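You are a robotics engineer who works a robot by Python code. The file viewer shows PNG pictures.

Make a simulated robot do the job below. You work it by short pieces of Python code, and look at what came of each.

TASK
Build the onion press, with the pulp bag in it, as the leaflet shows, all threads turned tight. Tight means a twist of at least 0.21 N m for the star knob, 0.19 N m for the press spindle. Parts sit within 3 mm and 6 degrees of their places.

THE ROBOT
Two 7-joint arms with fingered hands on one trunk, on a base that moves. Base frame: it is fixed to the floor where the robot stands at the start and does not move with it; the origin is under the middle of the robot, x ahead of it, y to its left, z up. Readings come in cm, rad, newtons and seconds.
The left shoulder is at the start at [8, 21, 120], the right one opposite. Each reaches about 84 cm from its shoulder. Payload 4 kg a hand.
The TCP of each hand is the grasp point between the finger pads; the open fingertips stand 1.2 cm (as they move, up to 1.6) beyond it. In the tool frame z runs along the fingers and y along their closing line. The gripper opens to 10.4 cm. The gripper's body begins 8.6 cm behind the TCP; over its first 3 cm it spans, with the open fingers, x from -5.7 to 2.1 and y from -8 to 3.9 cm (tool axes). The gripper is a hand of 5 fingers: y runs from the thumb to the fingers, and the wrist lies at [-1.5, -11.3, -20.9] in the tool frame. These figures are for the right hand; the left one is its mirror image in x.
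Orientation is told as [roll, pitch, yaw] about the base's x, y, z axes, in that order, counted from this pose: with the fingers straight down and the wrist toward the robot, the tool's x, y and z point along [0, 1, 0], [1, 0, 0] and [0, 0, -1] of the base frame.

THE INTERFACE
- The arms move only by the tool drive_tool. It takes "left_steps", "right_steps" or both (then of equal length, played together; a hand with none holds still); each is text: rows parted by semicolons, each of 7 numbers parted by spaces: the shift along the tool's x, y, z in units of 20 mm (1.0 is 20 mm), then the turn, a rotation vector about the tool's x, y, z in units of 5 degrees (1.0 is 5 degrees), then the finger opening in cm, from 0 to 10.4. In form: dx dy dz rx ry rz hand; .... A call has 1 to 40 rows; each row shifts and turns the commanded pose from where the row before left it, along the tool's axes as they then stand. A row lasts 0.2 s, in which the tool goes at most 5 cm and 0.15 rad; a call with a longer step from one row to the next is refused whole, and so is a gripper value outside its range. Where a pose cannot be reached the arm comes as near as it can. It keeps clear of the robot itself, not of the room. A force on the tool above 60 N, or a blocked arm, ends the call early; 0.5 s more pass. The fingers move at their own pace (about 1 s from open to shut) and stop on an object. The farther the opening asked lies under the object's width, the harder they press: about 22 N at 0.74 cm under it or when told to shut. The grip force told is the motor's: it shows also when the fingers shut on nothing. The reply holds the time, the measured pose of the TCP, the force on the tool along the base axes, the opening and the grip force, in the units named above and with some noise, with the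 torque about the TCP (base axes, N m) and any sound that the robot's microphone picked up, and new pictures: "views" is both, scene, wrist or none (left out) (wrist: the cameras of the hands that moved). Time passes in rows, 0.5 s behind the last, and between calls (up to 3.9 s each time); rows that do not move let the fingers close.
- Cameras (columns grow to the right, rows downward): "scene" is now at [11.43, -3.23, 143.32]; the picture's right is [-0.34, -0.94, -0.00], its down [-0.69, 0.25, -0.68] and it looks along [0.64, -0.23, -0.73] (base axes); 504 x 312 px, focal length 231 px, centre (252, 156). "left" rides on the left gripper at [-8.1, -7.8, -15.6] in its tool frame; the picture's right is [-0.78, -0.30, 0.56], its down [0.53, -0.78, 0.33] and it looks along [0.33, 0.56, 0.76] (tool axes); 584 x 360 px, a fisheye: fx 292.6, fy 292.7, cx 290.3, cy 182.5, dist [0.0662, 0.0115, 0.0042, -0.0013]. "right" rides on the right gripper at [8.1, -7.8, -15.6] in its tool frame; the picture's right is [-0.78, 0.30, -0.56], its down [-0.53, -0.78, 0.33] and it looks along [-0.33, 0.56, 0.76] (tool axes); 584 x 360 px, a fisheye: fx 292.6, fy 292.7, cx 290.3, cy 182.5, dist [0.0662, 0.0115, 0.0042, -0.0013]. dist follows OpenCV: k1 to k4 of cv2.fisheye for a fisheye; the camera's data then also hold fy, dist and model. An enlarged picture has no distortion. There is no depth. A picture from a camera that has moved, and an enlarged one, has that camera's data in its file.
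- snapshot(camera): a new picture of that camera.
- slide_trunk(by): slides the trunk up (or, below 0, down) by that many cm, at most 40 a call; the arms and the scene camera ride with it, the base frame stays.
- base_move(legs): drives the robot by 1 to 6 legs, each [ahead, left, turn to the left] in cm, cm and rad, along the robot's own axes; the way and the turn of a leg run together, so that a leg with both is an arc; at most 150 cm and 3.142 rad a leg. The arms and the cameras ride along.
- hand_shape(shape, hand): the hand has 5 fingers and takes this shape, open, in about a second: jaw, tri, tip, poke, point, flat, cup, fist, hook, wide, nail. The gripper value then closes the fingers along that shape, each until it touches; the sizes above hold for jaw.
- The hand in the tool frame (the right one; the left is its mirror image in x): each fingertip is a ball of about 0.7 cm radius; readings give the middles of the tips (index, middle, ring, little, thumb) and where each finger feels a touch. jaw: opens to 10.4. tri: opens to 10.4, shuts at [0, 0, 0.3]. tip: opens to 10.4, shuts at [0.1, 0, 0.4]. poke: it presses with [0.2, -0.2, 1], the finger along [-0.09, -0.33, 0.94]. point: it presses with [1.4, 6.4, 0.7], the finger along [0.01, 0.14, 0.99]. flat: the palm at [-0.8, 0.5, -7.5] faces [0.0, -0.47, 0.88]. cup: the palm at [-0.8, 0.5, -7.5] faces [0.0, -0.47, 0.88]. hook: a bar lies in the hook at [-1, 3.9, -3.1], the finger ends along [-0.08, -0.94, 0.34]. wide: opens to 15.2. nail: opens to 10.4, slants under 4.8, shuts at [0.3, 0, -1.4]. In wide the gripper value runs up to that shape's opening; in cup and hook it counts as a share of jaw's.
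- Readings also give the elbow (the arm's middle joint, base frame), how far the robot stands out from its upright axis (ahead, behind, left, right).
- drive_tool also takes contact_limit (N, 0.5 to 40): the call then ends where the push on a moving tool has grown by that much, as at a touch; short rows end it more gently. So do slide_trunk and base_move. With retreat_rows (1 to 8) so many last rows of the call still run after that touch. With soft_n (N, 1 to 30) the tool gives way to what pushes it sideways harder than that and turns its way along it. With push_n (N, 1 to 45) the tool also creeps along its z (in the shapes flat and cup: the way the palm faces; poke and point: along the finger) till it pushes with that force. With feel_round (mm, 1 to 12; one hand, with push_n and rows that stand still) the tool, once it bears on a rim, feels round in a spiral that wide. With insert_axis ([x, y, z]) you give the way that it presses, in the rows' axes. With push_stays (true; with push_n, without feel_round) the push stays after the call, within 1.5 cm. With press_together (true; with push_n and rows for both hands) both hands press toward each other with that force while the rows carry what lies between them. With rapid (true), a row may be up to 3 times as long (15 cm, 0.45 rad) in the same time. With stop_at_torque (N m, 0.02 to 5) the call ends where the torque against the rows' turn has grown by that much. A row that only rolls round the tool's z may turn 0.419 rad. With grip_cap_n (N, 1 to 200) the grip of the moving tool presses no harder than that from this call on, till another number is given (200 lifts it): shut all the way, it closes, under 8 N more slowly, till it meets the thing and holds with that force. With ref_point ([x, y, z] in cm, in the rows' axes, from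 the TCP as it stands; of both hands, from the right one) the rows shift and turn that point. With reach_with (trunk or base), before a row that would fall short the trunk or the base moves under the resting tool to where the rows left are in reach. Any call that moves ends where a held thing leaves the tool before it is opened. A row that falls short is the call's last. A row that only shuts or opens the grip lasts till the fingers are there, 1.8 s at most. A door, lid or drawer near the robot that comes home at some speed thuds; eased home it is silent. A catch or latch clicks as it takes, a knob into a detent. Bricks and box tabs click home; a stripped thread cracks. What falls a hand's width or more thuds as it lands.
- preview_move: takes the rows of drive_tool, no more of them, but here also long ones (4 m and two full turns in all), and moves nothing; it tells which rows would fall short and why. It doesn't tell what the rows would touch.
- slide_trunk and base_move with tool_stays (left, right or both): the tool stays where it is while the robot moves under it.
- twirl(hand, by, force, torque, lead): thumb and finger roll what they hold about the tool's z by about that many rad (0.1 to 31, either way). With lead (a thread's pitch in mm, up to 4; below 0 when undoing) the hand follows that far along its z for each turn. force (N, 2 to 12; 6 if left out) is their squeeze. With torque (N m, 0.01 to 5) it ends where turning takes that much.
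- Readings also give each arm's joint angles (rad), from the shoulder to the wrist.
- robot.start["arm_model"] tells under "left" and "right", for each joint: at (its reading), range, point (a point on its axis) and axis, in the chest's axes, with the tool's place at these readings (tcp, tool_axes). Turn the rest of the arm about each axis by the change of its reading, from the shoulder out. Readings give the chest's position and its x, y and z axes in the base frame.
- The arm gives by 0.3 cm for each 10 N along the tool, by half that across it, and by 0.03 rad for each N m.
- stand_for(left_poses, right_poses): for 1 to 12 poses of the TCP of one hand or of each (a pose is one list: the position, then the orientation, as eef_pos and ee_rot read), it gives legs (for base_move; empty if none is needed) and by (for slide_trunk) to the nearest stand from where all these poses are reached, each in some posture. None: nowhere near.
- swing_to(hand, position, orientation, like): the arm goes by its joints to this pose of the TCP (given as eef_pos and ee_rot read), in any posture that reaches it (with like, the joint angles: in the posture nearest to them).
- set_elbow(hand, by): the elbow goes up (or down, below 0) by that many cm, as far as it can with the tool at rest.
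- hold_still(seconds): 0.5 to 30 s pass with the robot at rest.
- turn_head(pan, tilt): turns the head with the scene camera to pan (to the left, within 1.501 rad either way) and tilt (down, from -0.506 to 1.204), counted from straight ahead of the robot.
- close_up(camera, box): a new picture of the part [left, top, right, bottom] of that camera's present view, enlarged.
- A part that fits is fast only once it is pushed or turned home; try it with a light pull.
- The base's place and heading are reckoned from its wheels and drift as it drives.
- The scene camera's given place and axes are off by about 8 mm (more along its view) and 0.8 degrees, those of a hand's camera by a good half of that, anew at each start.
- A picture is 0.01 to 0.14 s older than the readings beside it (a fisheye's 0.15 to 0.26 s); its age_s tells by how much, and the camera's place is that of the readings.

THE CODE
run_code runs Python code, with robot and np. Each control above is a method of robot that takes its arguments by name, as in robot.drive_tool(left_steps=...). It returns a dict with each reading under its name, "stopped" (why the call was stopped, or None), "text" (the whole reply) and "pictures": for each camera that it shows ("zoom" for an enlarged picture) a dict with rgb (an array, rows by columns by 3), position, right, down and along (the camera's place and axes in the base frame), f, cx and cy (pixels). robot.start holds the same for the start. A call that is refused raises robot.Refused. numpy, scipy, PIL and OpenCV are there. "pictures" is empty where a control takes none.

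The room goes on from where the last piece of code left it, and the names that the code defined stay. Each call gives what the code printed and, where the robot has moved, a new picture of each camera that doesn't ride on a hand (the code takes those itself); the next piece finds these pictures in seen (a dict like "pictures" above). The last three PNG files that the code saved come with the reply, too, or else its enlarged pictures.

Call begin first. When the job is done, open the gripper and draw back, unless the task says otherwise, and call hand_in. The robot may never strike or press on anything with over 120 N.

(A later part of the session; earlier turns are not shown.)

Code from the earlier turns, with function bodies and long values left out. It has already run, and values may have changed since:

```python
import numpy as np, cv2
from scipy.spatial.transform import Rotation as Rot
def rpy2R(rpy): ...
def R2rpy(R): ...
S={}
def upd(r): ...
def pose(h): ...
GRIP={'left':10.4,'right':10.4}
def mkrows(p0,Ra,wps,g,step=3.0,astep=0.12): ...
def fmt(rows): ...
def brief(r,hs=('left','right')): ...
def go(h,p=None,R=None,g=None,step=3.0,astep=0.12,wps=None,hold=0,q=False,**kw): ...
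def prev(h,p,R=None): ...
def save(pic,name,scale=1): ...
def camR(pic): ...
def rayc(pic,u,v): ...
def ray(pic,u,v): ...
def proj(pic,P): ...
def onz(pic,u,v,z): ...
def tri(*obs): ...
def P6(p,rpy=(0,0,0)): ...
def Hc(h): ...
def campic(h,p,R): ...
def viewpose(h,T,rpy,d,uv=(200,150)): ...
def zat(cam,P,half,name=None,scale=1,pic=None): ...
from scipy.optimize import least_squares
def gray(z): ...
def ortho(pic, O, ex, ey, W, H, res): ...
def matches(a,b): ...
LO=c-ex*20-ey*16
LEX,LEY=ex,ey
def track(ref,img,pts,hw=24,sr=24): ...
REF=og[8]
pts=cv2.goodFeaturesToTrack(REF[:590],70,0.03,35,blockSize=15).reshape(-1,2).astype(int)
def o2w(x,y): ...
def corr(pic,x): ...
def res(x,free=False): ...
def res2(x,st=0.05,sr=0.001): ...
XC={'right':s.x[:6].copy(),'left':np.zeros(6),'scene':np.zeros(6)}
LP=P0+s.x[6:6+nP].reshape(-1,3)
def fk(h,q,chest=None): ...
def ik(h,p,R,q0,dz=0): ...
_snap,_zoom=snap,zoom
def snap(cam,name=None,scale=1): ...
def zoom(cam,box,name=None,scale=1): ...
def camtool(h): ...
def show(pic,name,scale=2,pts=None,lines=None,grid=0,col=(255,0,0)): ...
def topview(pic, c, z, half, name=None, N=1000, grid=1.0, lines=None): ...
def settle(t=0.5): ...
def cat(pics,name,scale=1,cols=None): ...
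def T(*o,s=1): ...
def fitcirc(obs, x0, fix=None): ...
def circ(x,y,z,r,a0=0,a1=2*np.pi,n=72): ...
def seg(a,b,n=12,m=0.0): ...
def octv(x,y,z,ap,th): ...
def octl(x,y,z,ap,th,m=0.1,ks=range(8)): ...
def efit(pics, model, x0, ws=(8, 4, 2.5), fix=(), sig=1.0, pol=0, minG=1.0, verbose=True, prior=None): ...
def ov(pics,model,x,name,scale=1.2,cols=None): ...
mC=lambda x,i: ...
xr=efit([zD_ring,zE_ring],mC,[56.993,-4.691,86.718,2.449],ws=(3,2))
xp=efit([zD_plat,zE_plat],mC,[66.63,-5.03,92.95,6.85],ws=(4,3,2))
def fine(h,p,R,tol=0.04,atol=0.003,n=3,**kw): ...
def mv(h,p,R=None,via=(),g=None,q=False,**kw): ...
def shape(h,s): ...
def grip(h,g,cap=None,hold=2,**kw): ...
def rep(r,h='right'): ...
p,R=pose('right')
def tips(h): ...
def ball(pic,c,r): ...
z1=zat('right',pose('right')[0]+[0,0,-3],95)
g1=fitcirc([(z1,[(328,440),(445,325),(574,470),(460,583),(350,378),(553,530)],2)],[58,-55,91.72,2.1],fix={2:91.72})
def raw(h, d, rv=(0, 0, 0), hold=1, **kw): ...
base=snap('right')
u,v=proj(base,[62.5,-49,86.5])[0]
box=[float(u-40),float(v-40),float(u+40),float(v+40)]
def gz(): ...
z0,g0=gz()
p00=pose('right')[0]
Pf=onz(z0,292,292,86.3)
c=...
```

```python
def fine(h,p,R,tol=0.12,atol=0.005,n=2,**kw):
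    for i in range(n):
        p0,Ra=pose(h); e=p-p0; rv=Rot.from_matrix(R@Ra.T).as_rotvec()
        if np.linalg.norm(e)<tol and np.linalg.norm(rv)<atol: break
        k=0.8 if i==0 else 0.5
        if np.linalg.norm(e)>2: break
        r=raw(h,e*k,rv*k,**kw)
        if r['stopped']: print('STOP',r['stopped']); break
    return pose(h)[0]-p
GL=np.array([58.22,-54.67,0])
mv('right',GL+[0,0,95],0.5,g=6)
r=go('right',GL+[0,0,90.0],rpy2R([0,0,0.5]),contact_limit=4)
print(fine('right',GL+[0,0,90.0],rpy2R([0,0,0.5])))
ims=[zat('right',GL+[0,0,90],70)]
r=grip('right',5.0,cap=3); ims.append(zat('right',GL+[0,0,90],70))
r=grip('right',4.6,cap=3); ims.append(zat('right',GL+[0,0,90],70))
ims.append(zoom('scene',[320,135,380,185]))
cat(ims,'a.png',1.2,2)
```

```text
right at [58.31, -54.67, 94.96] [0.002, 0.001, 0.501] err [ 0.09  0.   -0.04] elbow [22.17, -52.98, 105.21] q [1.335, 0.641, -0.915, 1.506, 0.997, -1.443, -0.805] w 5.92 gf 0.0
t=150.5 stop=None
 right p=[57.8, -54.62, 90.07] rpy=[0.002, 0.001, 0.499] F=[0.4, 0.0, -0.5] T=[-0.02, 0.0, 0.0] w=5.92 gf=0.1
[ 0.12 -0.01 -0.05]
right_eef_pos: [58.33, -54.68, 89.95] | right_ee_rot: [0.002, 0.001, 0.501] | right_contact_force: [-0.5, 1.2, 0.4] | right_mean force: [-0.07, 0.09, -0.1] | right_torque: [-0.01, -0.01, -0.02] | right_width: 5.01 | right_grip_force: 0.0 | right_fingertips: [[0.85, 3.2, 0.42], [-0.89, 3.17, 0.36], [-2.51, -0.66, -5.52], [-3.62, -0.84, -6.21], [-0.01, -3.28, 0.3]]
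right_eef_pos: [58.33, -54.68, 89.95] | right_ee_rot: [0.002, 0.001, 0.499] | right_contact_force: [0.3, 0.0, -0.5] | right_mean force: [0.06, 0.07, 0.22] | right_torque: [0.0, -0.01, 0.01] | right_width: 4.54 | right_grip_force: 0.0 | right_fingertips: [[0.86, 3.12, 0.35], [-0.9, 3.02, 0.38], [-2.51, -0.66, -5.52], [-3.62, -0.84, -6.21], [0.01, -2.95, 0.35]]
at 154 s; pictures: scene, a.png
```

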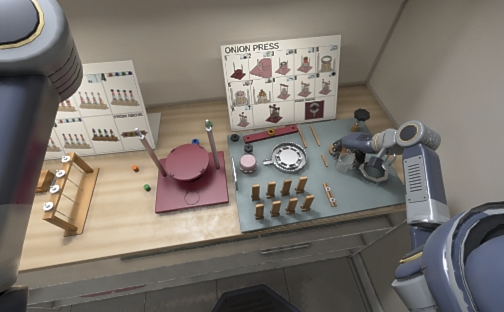

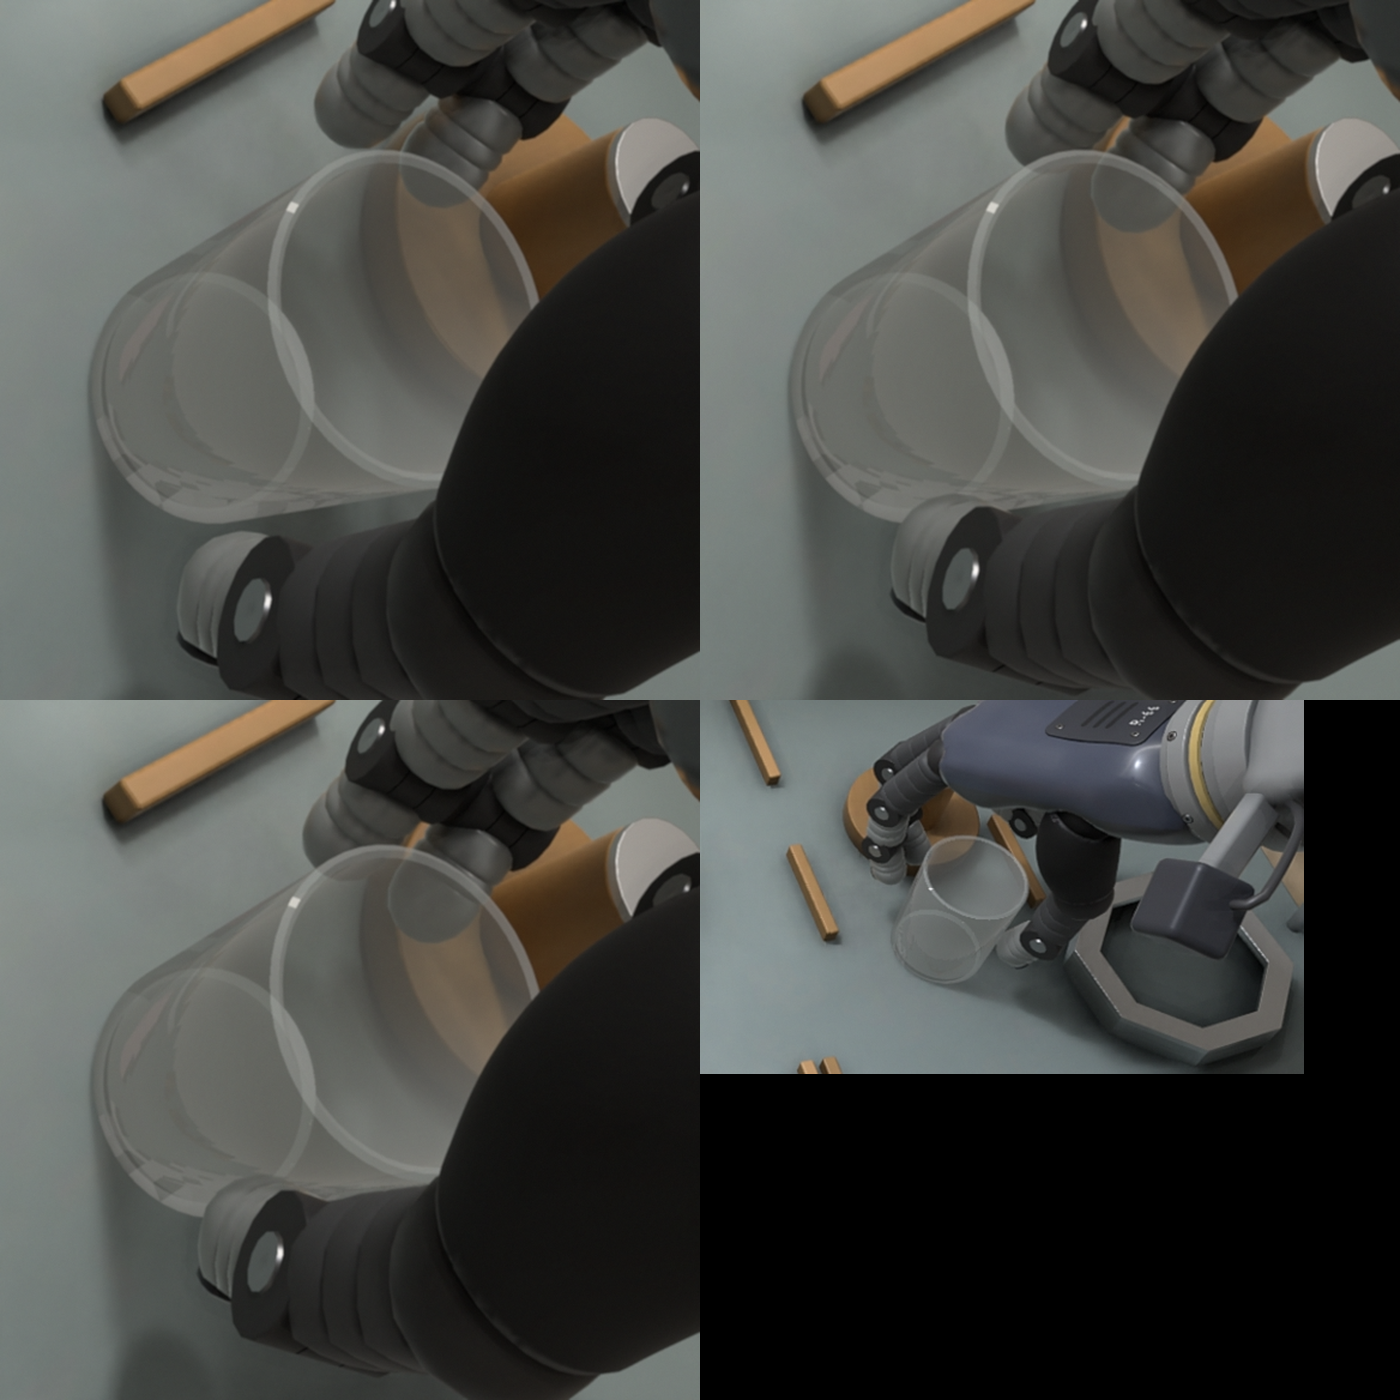

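```python
r=grip('right',4.2,cap=3); ims=[zat('right',GL+[0,0,90],70)]
r=grip('right',3.85,cap=3); ims.append(zat('right',GL+[0,0,90],70))
cat(ims,'a.png',1.2,2)
```

```text
right_eef_pos: [58.33, -54.67, 89.95] | right_ee_rot: [0.002, 0.001, 0.501] | right_contact_force: [0.1, 0.8, -0.4] | right_mean force: [0.07, 0.01, -0.06] | right_torque: [0.01, -0.02, -0.02] | right_width: 4.19 | right_grip_force: 0.0 | right_fingertips: [[0.74, 2.81, 0.4], [-0.96, 2.76, 0.45], [-2.51, -0.66, -5.52], [-3.62, -0.84, -6.21], [-0.04, -2.84, 0.26]]
right_eef_pos: [58.33, -54.67, 89.95] | right_ee_rot: [0.002, 0.001, 0.501] | right_contact_force: [0.0, 0.0, -0.4] | right_mean force: [0.04, 0.24, -0.02] | right_torque: [-0.02, 0.0, 0.03] | right_width: 3.89 | right_grip_force: 0.0 | right_fingertips: [[0.84, 2.64, 0.36], [-0.95, 2.72, 0.36], [-2.51, -0.66, -5.52], [-3.62, -0.84, -6.21], [0.01, -2.79, 0.39]] | right_touch: [[0.54, 2.09, 0.35], -, -, -, [-0.04, -2.01, 0.28]]
at 156 s; pictures: scene, a.png
```

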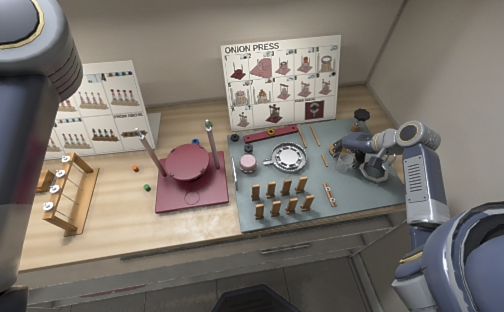

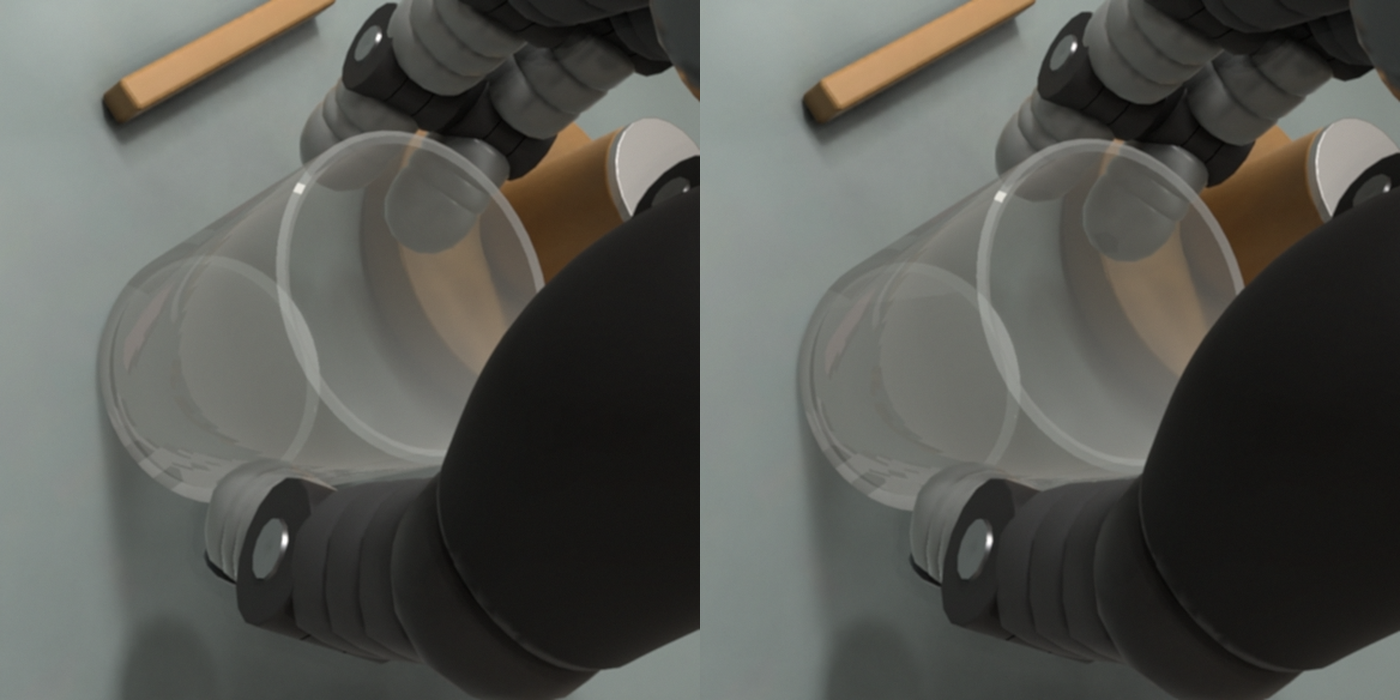

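```python
r=grip('right',3.52,cap=3,hold=4); ims.append(zat('right',GL+[0,0,90],70))
cat(ims[-2:],'a.png',1.2,2)
```

```text
right_eef_pos: [58.33, -54.67, 89.94] | right_ee_rot: [0.002, 0.001, 0.499] | right_contact_force: [-0.2, 0.0, -1.2] | right_mean force: [0.29, -0.09, 0.18] | right_torque: [-0.02, 0.03, 0.0] | right_width: 3.79 | right_grip_force: 3.4 | right_fingertips: [[0.88, 2.62, 0.4], [-0.94, 2.63, 0.18], [-2.5, -0.59, -5.93], [-3.69, -0.64, -6.62], [-0.01, -2.62, 0.26]] | right_touch: [[0.6, 2.1, 0.32], [-0.62, 2.11, 0.31], -, -, [0.0, -1.96, 0.33]]
at 157 s; pictures: scene, a.png
```

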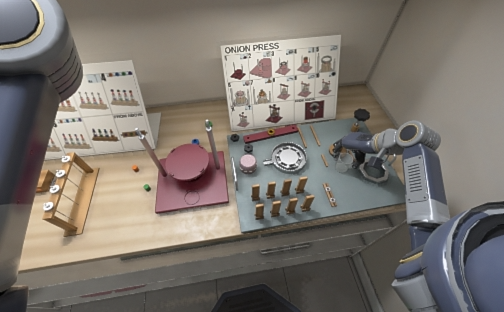

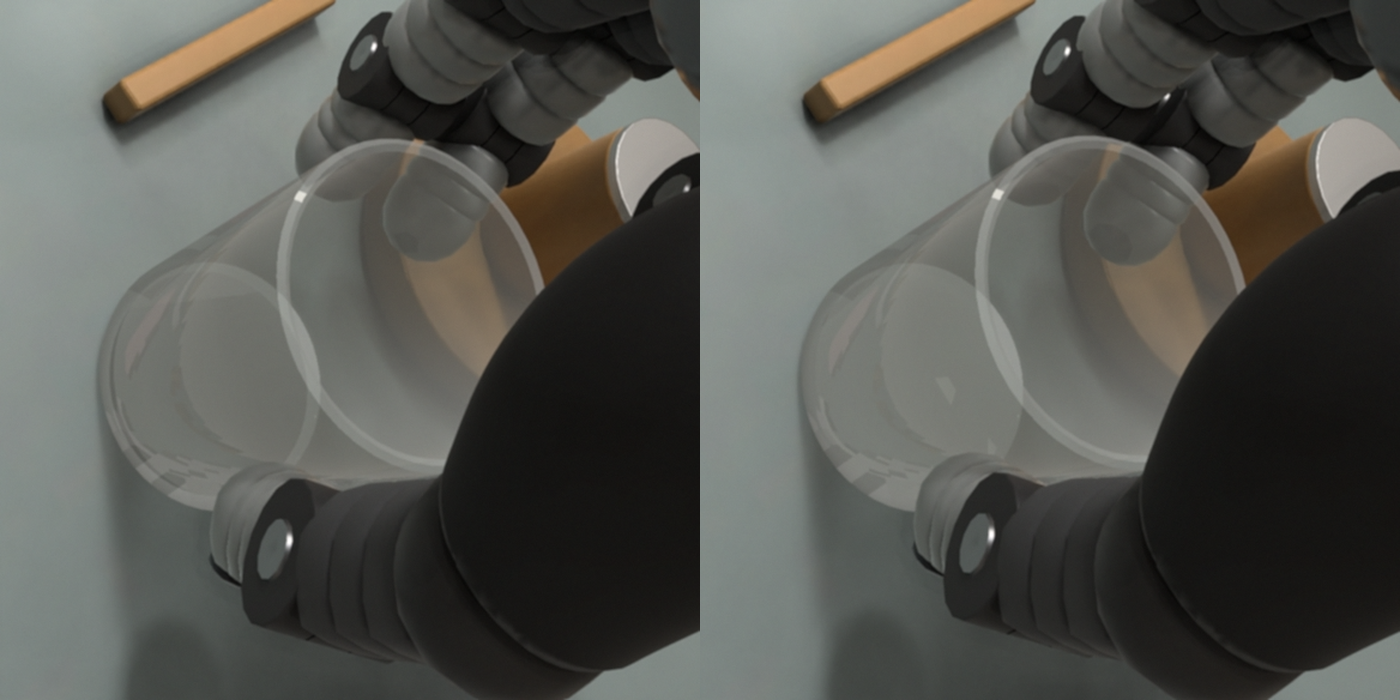

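```python
p,R=pose('right')
r=go('right',p+[0,0,2],R,step=0.7,hold=2,q=True); rep(r)
r=go('right',p+[-1,0,11],R,step=1.5,hold=2,q=True); rep(r)
z1=zat('right',pose('right')[0],70); cat([z1,zoom('scene',[310,110,410,200])],'a.png')
```

```text
right_eef_pos: [58.26, -54.61, 91.9] | right_ee_rot: [0.002, 0.003, 0.501] | right_contact_force: [0.3, -1.0, -0.5] | right_mean force: [0.43, 0.02, -0.47] | right_torque: [0.02, 0.03, -0.02] | right_width: 3.79 | right_grip_force: 2.4 | right_fingertips: [[0.88, 2.62, 0.4], [-0.94, 2.63, 0.18], [-2.5, -0.59, -5.93], [-3.69, -0.64, -6.62], [-0.01, -2.62, 0.26]] | right_touch: [[0.62, 2.06, 0.42], [-0.62, 2.17, 0.34], -, -, [-0.01, -2.0, 0.34]]
right_eef_pos: [57.53, -54.7, 101.12] | right_ee_rot: [-0.003, -0.006, 0.501] | right_contact_force: [0.0, -1.0, -0.8] | right_mean force: [0.22, -0.24, -0.11] | right_torque: [-0.01, 0.0, 0.0] | right_width: 3.83 | right_grip_force: 3.2 | right_fingertips: [[0.88, 2.62, 0.4], [-0.91, 2.6, 0.37], [-2.5, -0.59, -5.93], [-3.69, -0.64, -6.62], [-0.09, -2.64, 0.37]] | right_touch: [[0.57, 2.11, 0.38], [-0.6, 2.09, 0.27], -, -, [-0.11, -1.97, 0.2]]
at 160 s; pictures: scene, a.png
```

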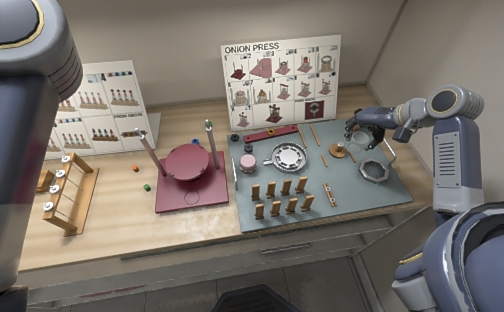

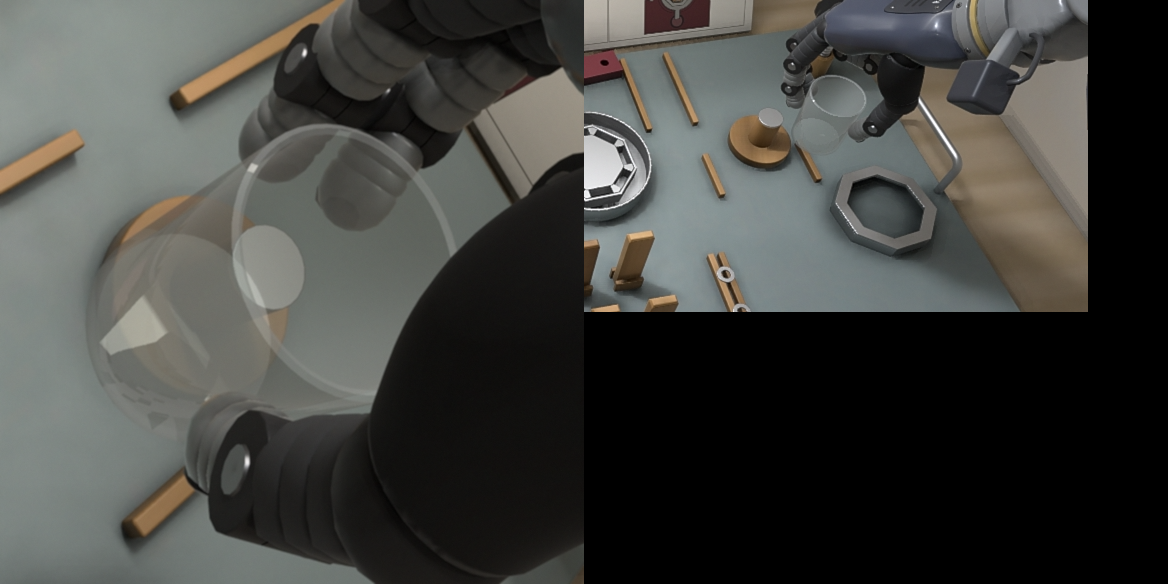

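```python
RING=np.array([57.0,-4.70,0])
mv('right',[55,-4.7,101],1.5,via=[([56,-35,102],0.9),([54.5,-20,102],1.4)],step=2,astep=0.08)
mv('right',RING+[0,0,97.5],1.5,step=1)
settle()
z1=zat('right',RING+[0,0,91],85,'a.png',2); zoom('scene',[150,140,240,215],'b.png',2)
```

```text
right at [55.06, -4.73, 100.91] [0.002, 0.001, 1.502] err [ 0.06 -0.03 -0.09] elbow [42.12, -41.2, 110.76] q [0.147, 0.913, -1.07, 1.489, 1.107, -1.323, -0.452] w 3.49 gf 2.5
right at [57.06, -4.74, 97.58] [-0.007, 0.003, 1.492] err [ 0.06 -0.04  0.08] elbow [42.1, -40.83, 110.35] q [0.14, 0.892, -1.091, 1.379, 1.103, -1.243, -0.541] w 3.75 gf 2.6
at 170 s; pictures: scene, a.png, b.png
```

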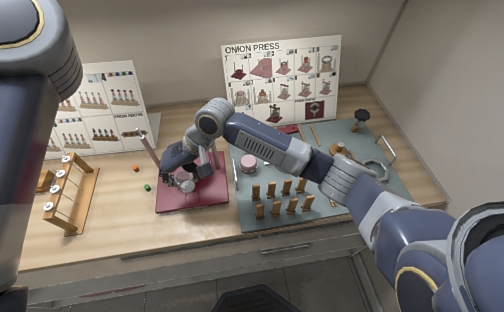

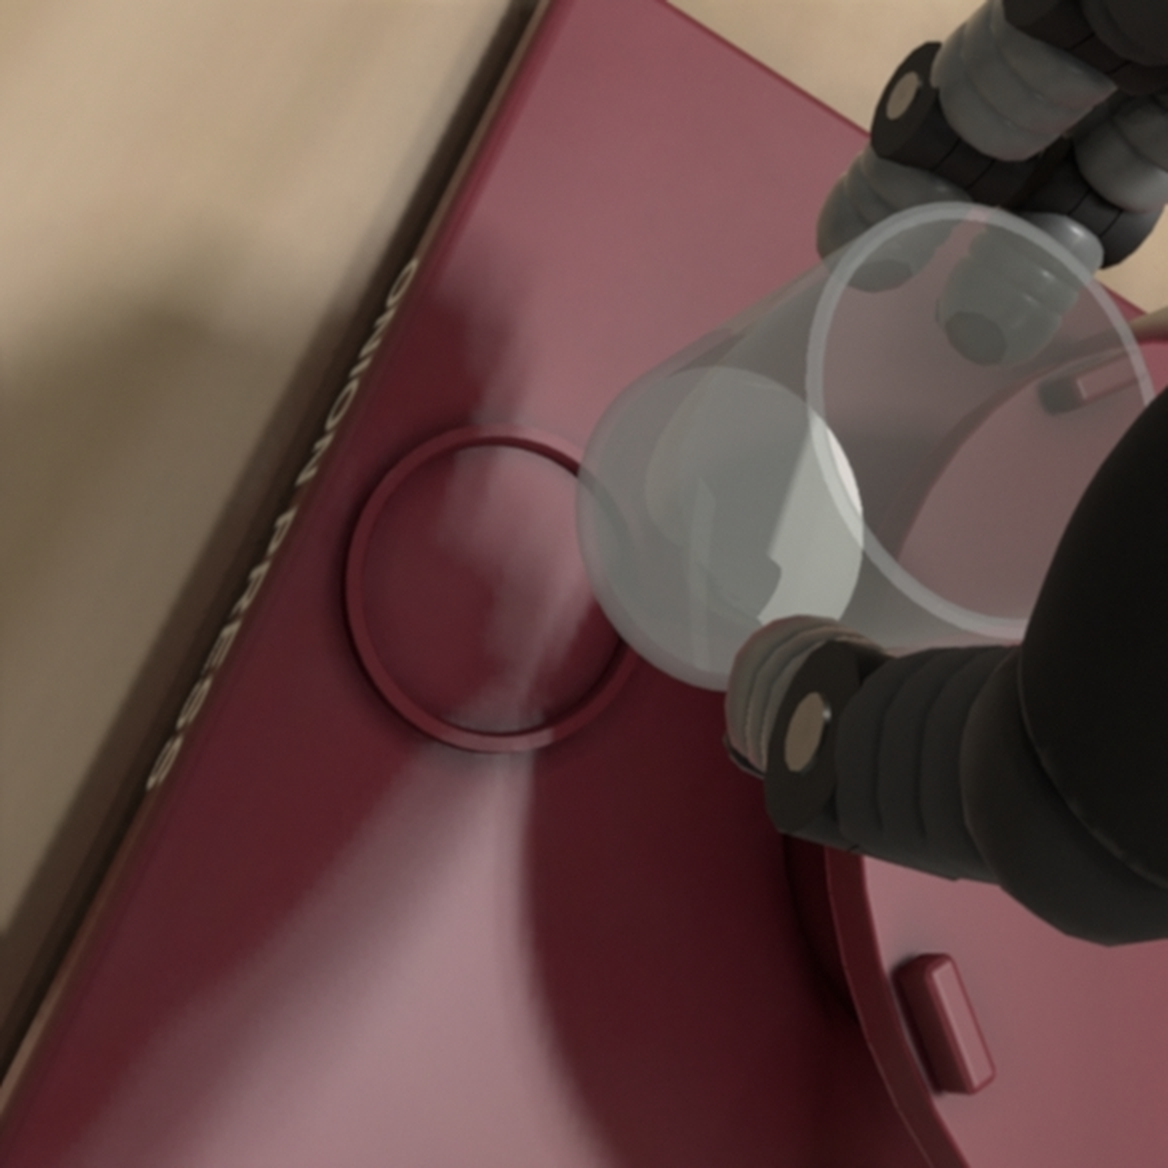

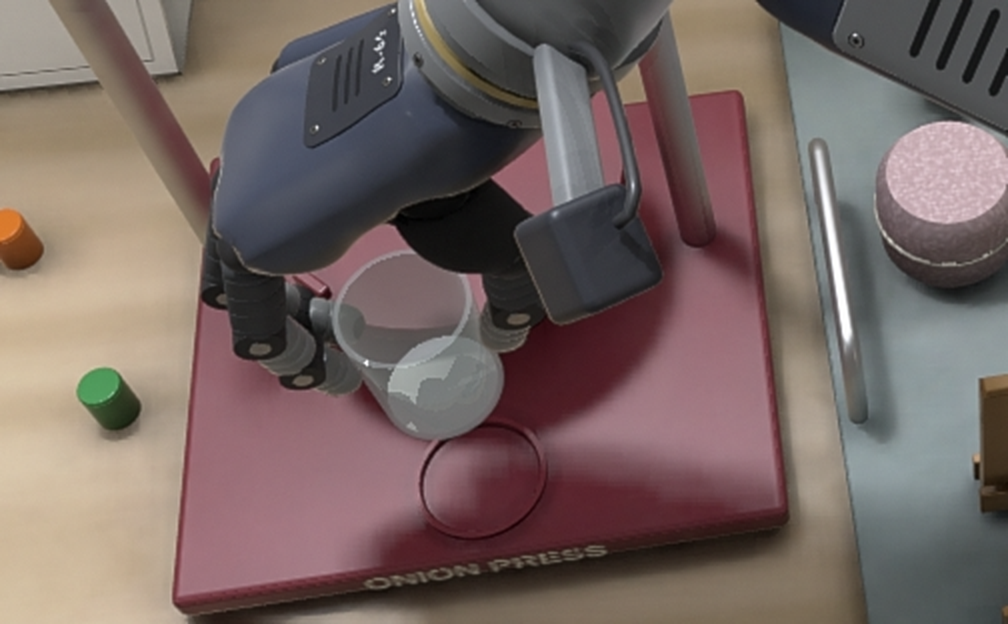

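```python
def calib_leaf(z):
    o=cv2.GaussianBlur(cv2.cvtColor(ortho(z,LO,LEX,LEY,900,640,0.05),cv2.COLOR_RGB2GRAY),(0,0),1.2)
    Hm,A,B=matches(REF,o)
    ow=cv2.warpPerspective(o,Hm,(900,640),flags=cv2.INTER_LINEAR|cv2.WARP_INVERSE_MAP)
    t=track(REF,ow,pts,sr=5); js=[j for j,q in enumerate(t) if q is not None]
    q=cv2.perspectiveTransform(np.float32([[t[j] for j in js]]),Hm)[0]
    uv=np.array([proj(z,o2w(*a))[0] for a in q])
    return LP[js],uv
zs=_zoom('scene',[215,30,345,130]); Pl,uvl=calib_leaf(zs)
s=least_squares(lambda x:np.r_[(proj(corr(zs,x),Pl)-uvl).ravel()/0.3,x[:3]/1.0],np.zeros(6),loss='soft_l1'); print(len(Pl),s.x[:3],np.degrees(s.x[3:]),np.sqrt(np.mean(s.fun**2))*0.3)
XC['scene']=s.x
zs2=zoom('scene',[150,140,240,215]); 
show(zs2,'b.png',2,lines=[circ(*xr),circ(*xp)],col=(0,255,0))
def tcirc(c,n,r,a0=0,a1=2*np.pi,N=72):
    n=np.array(n,float);n/=np.linalg.norm(n); a=np.cross([0,1,0],n);a/=np.linalg.norm(a); b=np.cross(n,a); t=np.linspace(a0,a1,N+1)[:,None]
    return np.array(c)+r*(np.cos(t)*a+np.sin(t)*b)
def mglass(x,i):
    n=np.array([x[3],x[4],1]);n/=np.linalg.norm(n)
    return [tcirc(x[:3],n,2.18),tcirc(x[:3]-5.45*n,n,2.04)]
def ptfit(obs,model,x0,fix=()):
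    # obs: (pic, curve index, [(u,v)], scale)
    x0=np.array(x0,float); free=[k for k in range(len(x0)) if k not in fix]
    def f(y):
        x=x0.copy();x[free]=y;o=[]
        for pic,k,uv,s in obs:
            U=proj(pic,model(x,0)[k]); A=U[:-1];D=U[1:]-A
            for q in np.array(uv,float)/s:
                t=np.clip(((q-A)*D).sum(1)/(D*D).sum(1),0,1); E=q-A-t[:,None]*D; j=np.linalg.norm(E,axis=1).argmin()
                o.append((D[j,0]*E[j,1]-D[j,1]*E[j,0])/np.linalg.norm(D[j]))
        return o
    s=least_squares(f,x0[free]); x0[free]=s.x; print('ptfit',x0,'maxpx %.2f'%np.abs(s.fun).max()); return x0
xg=ptfit([(z1,0,[(806,365),(950,202),(845,245),(1090,262),(1155,400),(870,560),(1005,637)],2),(z1,1,[(575,505),(600,610),(715,691),(595,425)],2)],mglass,[57,-4.7,99.3,0,0])
xr2=efit([z1],mC,xr,ws=(6,3,2),fix=(2,3))
show(z1,'a.png',1.5,lines=mglass(xg,0)+[circ(*xr2)],col=(0,255,0))
show(zs2,'b.png',2,lines=[circ(*xr),circ(*xp)]+mglass(xg,0),col=(0,255,0))
```

```text
60 [ 0.955 -0.255 -0.01 ] [ 0.063 -0.53   0.022] 0.6945698455433219
ptfit [56.958 -4.939 99.451 -0.023  0.01 ] maxpx 2.11
fit [57.145 -4.628 86.724  2.457] n 62 med px 0.38 inl 0.95
at 170 s; pictures: a.png, b.png
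```

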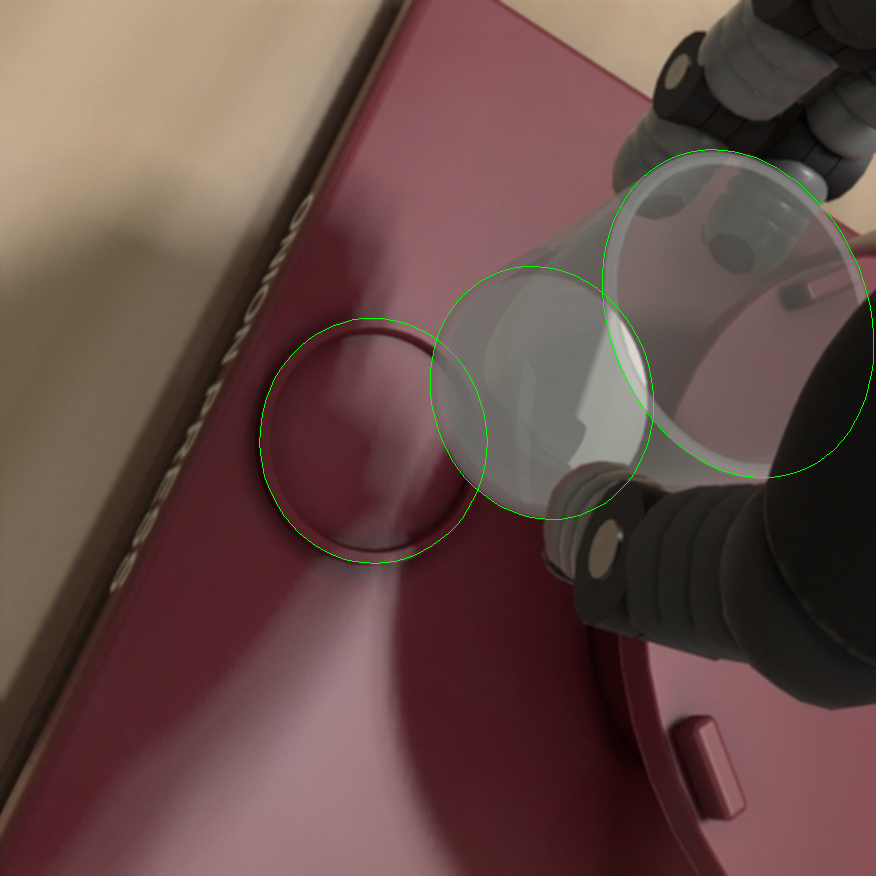

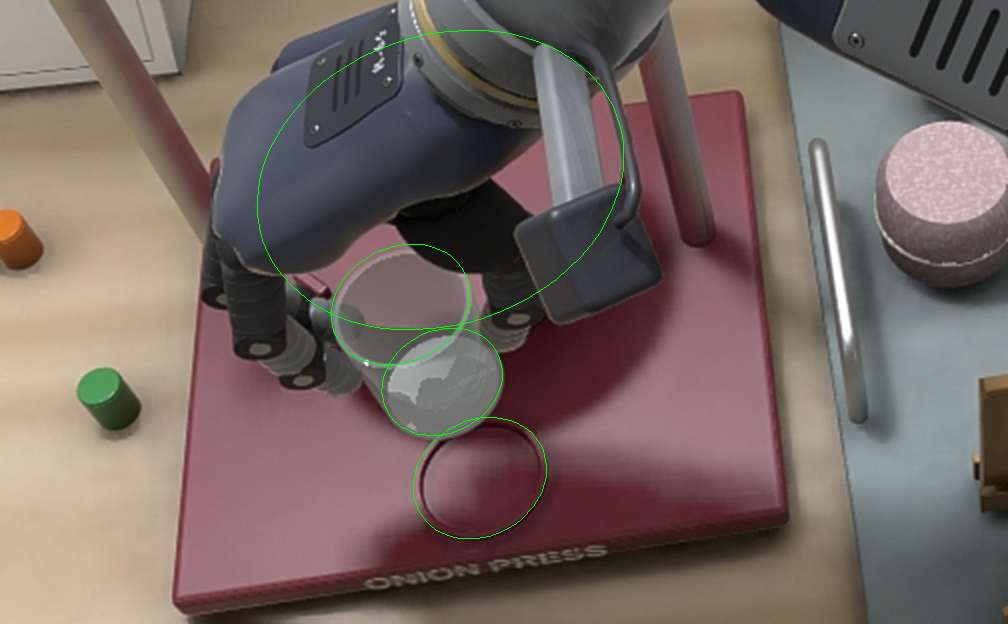

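```python
def rel(h,d,rv=(0,0,0),step=1.0,hold=2,**kw):
    p,R=pose(h); return go(h,p+np.array(d,float),Rot.from_rotvec(rv).as_matrix()@R,step=step,hold=hold,q=True,**kw)
pold=pose('right')[0]
r=rel('right',[0.0,0.35,-6.3],contact_limit=3); rep(r)
z1=zat('right',RING+[0,0,89],70,'a.png',2)
xg[:3]+=pose('right')[0]-pold
xr2=efit([z1],mC,xr,ws=(8,4,2),fix=(2,3))
show(z1,'b.png',2,lines=mglass(xg,0)+[circ(*xr2)],col=(0,255,0))
```

```text
right_eef_pos: [56.95, -4.59, 91.26] | right_ee_rot: [-0.007, 0.003, 1.492] | right_contact_force: [-0.4, -0.5, -0.9] | right_mean force: [0.24, -0.04, -0.13] | right_torque: [-0.02, -0.02, 0.03] | right_width: 3.52 | right_grip_force: 2.7 | right_fingertips: [[1.01, 2.56, 0.44], [-0.91, 2.58, 0.44], [-2.53, -0.69, -6.04], [-3.67, -0.71, -6.65], [0.01, -2.66, 0.33]] | right_touch: [[0.7, 2.11, 0.42], [-0.51, 1.97, 0.34], -, -, [0.03, -2.03, 0.31]]
fit [57.044 -4.652 86.724  2.457] n 44 med px 0.77 inl 0.70
at 173 s; pictures: scene, a.png, b.png
```

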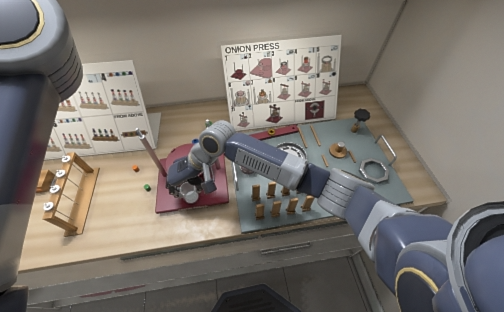

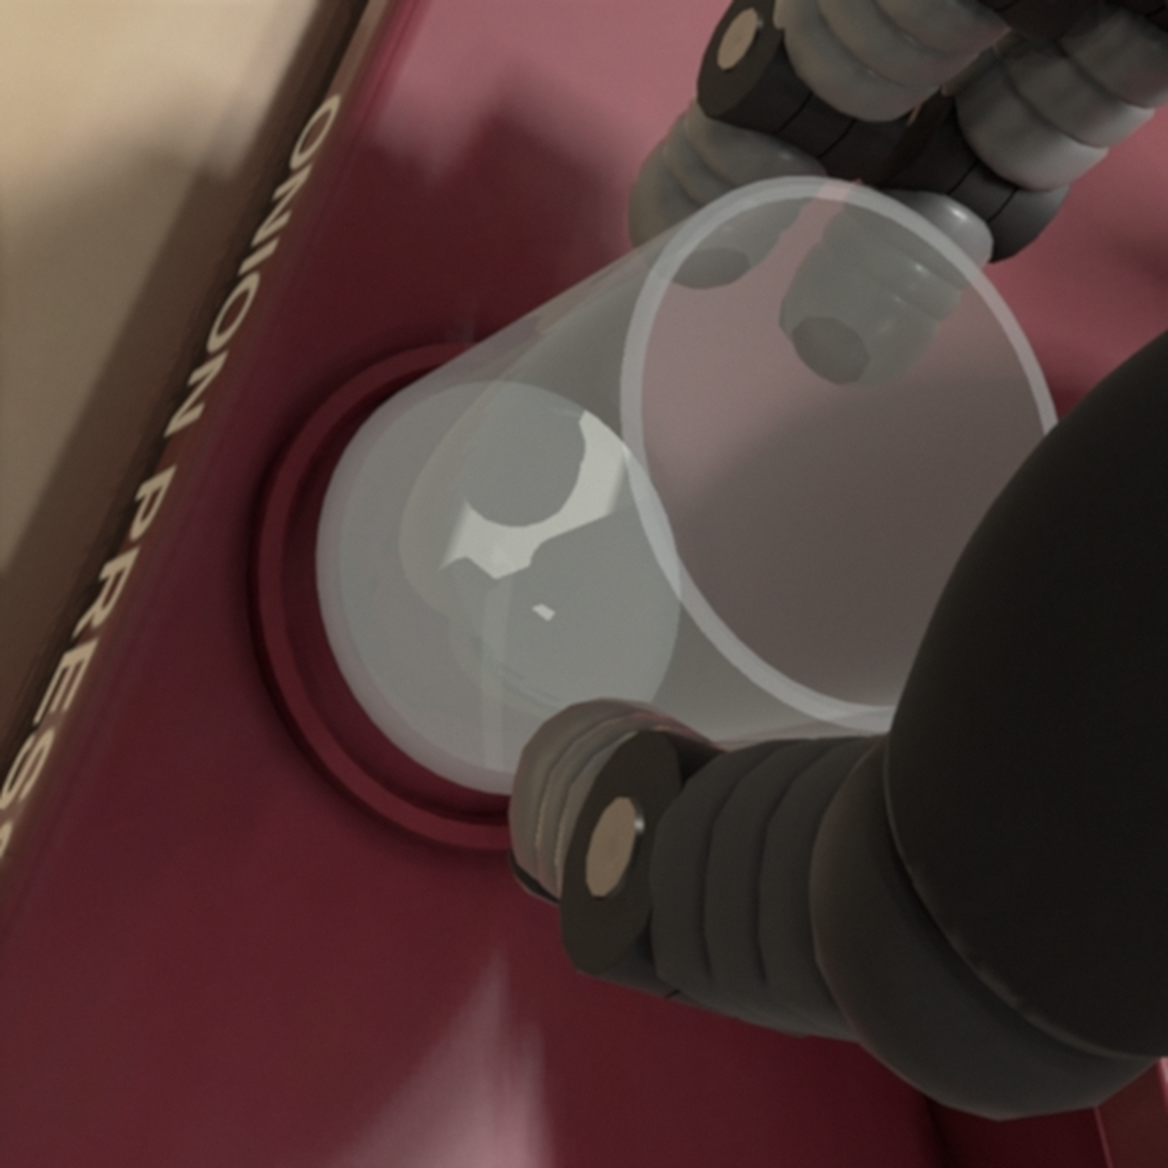

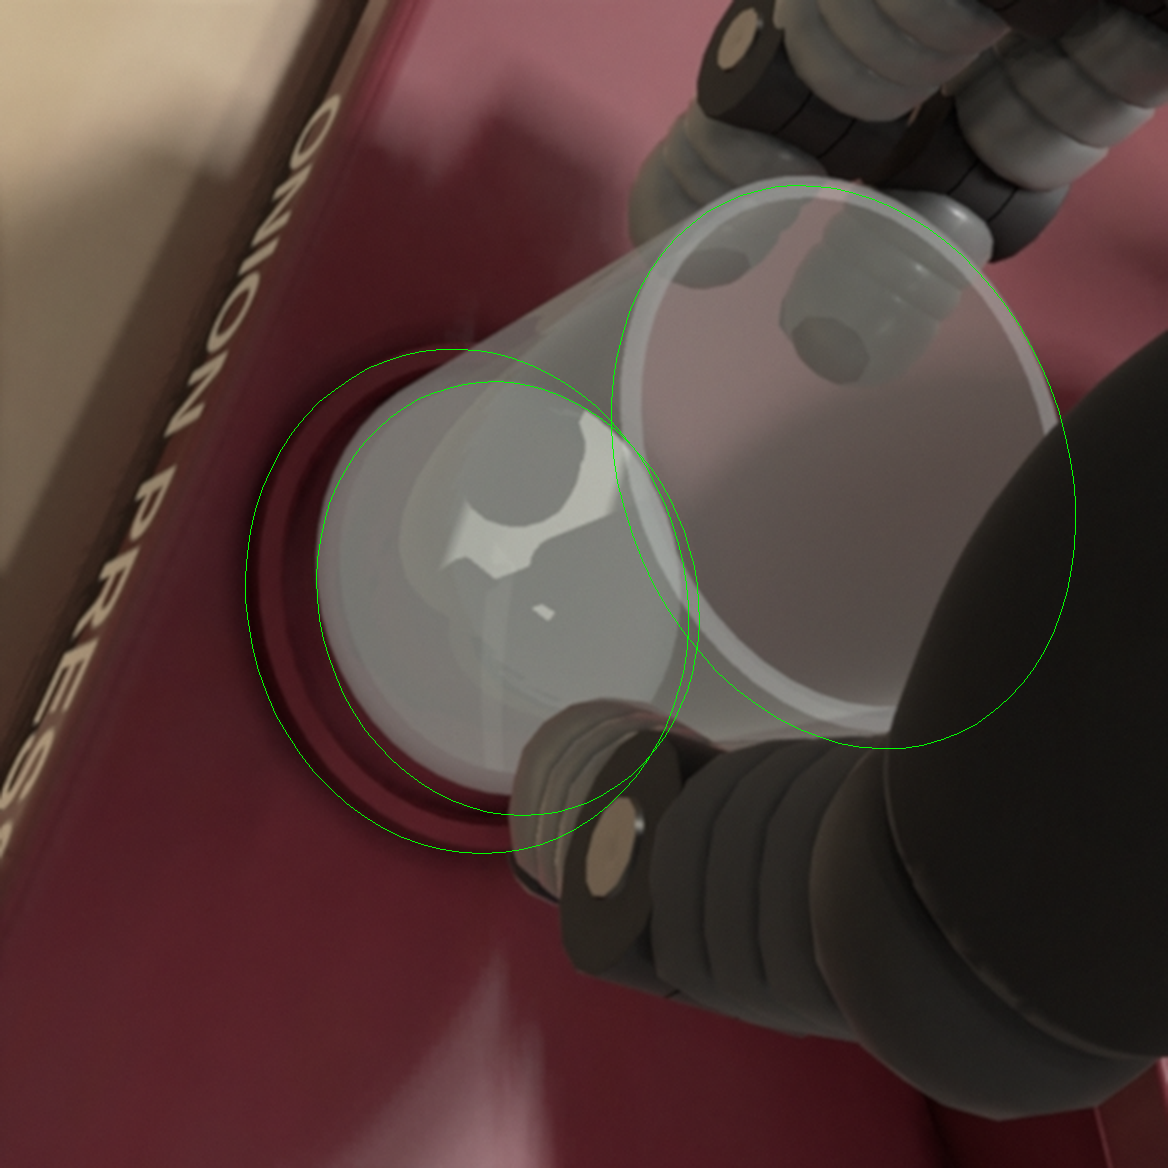

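```python
xg=ptfit([(z1,0,[(620,400),(805,176),(690,215),(990,277),(1055,420),(680,600),(865,730)],2),(z1,1,[(316,555),(350,680),(505,794),(345,440)],2)],mglass,xg)
xg=efit([z1],lambda x,i:[tcirc(x[:3],[x[3],x[4],1],2.17),tcirc(x[:3]-5.45*np.array([x[3],x[4],1]),[x[3],x[4],1],2.04,np.pi*0.7,np.pi*1.6)],xg,ws=(2,1.5))
foot=xg[:3]-5.45*np.array([xg[3],xg[4],1]); print(foot,xr2)
d=np.clip(xr2[:2]-foot[:2],-0.2,0.2)
r=rel('right',[d[0],d[1],-0.3],hold=1)
r=rel('right',[0,0,-0.75],step=0.15,contact_limit=1.5); rep(r)
z1=zat('right',RING+[0,0,89],70,'a.png',1.5); zoom('scene',[170,175,215,212],'b.png',2)
```

```text
ptfit [56.95  -4.584 92.937  0.001  0.006] maxpx 1.95
fit [56.939 -4.604 92.964 -0.003  0.006] n 121 med px 0.19 inl 0.98
[56.957 -4.64  87.514] [57.044 -4.652 86.724  2.457]
right_eef_pos: [57.19, -4.44, 90.63] | right_ee_rot: [-0.007, 0.003, 1.492] | right_contact_force: [-0.8, 0.5, 0.6] | right_torque: [0.02, -0.01, 0.02] | right_width: 3.78 | right_grip_force: 3.3 | right_fingertips: [[0.95, 2.48, 0.37], [-0.89, 2.51, 0.42], [-2.48, -0.67, -5.99], [-3.68, -0.84, -6.65], [0.01, -2.66, 0.33]] | right_touch: [[0.6, 1.97, 0.42], [-0.6, 1.99, 0.31], -, -, [0.0, -2.13, 0.27]] | stopped in row 4 (right hand): the force on the tool changed by as much as was asked; the commanded pose now lies on the row's line, as far along as the tool got
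at 175 s; pictures: scene, a.png, b.png
```

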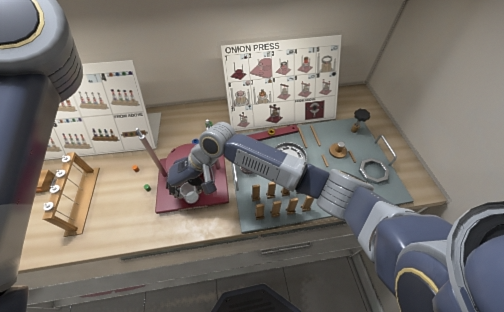

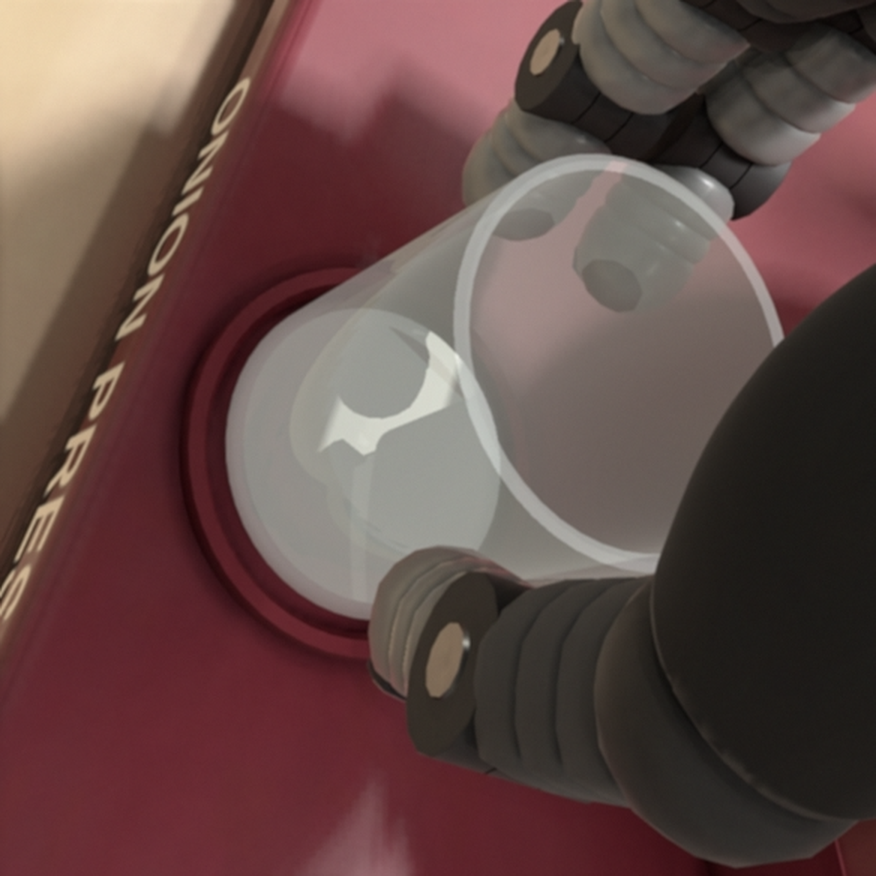

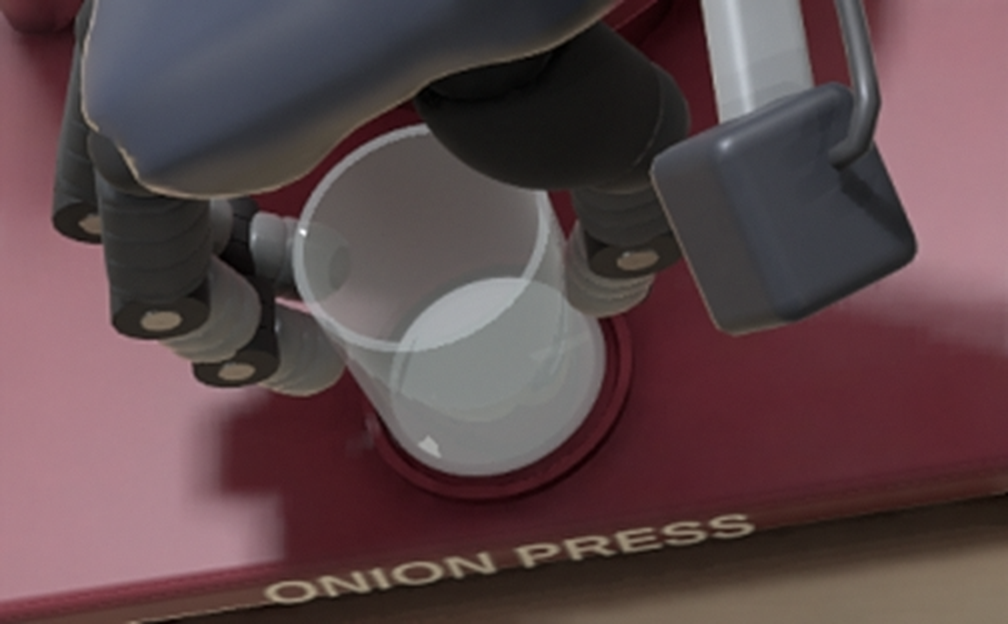

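```python
def mf(h='right',t=1.0):
    r=upd(robot.hold_still(seconds=t)); return np.array(r[h+'_mean force'])
print(mf())
for i in range(5):
    r=raw('right',[0,0,-0.15]); f=mf(); print(S['right_eef_pos'],f,S['right_width'])
    if f[2]>0.7: break
z1=zat('right',RING+[0,0,89],70,'a.png',1.5); zoom('scene',[170,175,215,212],'b.png',2)
```

```text
[-0.02 -0.05 -0.38]
[57.23, -4.43, 90.58] [0.02 0.1  2.45] 3.78
at 177 s; pictures: scene, a.png, b.png
```

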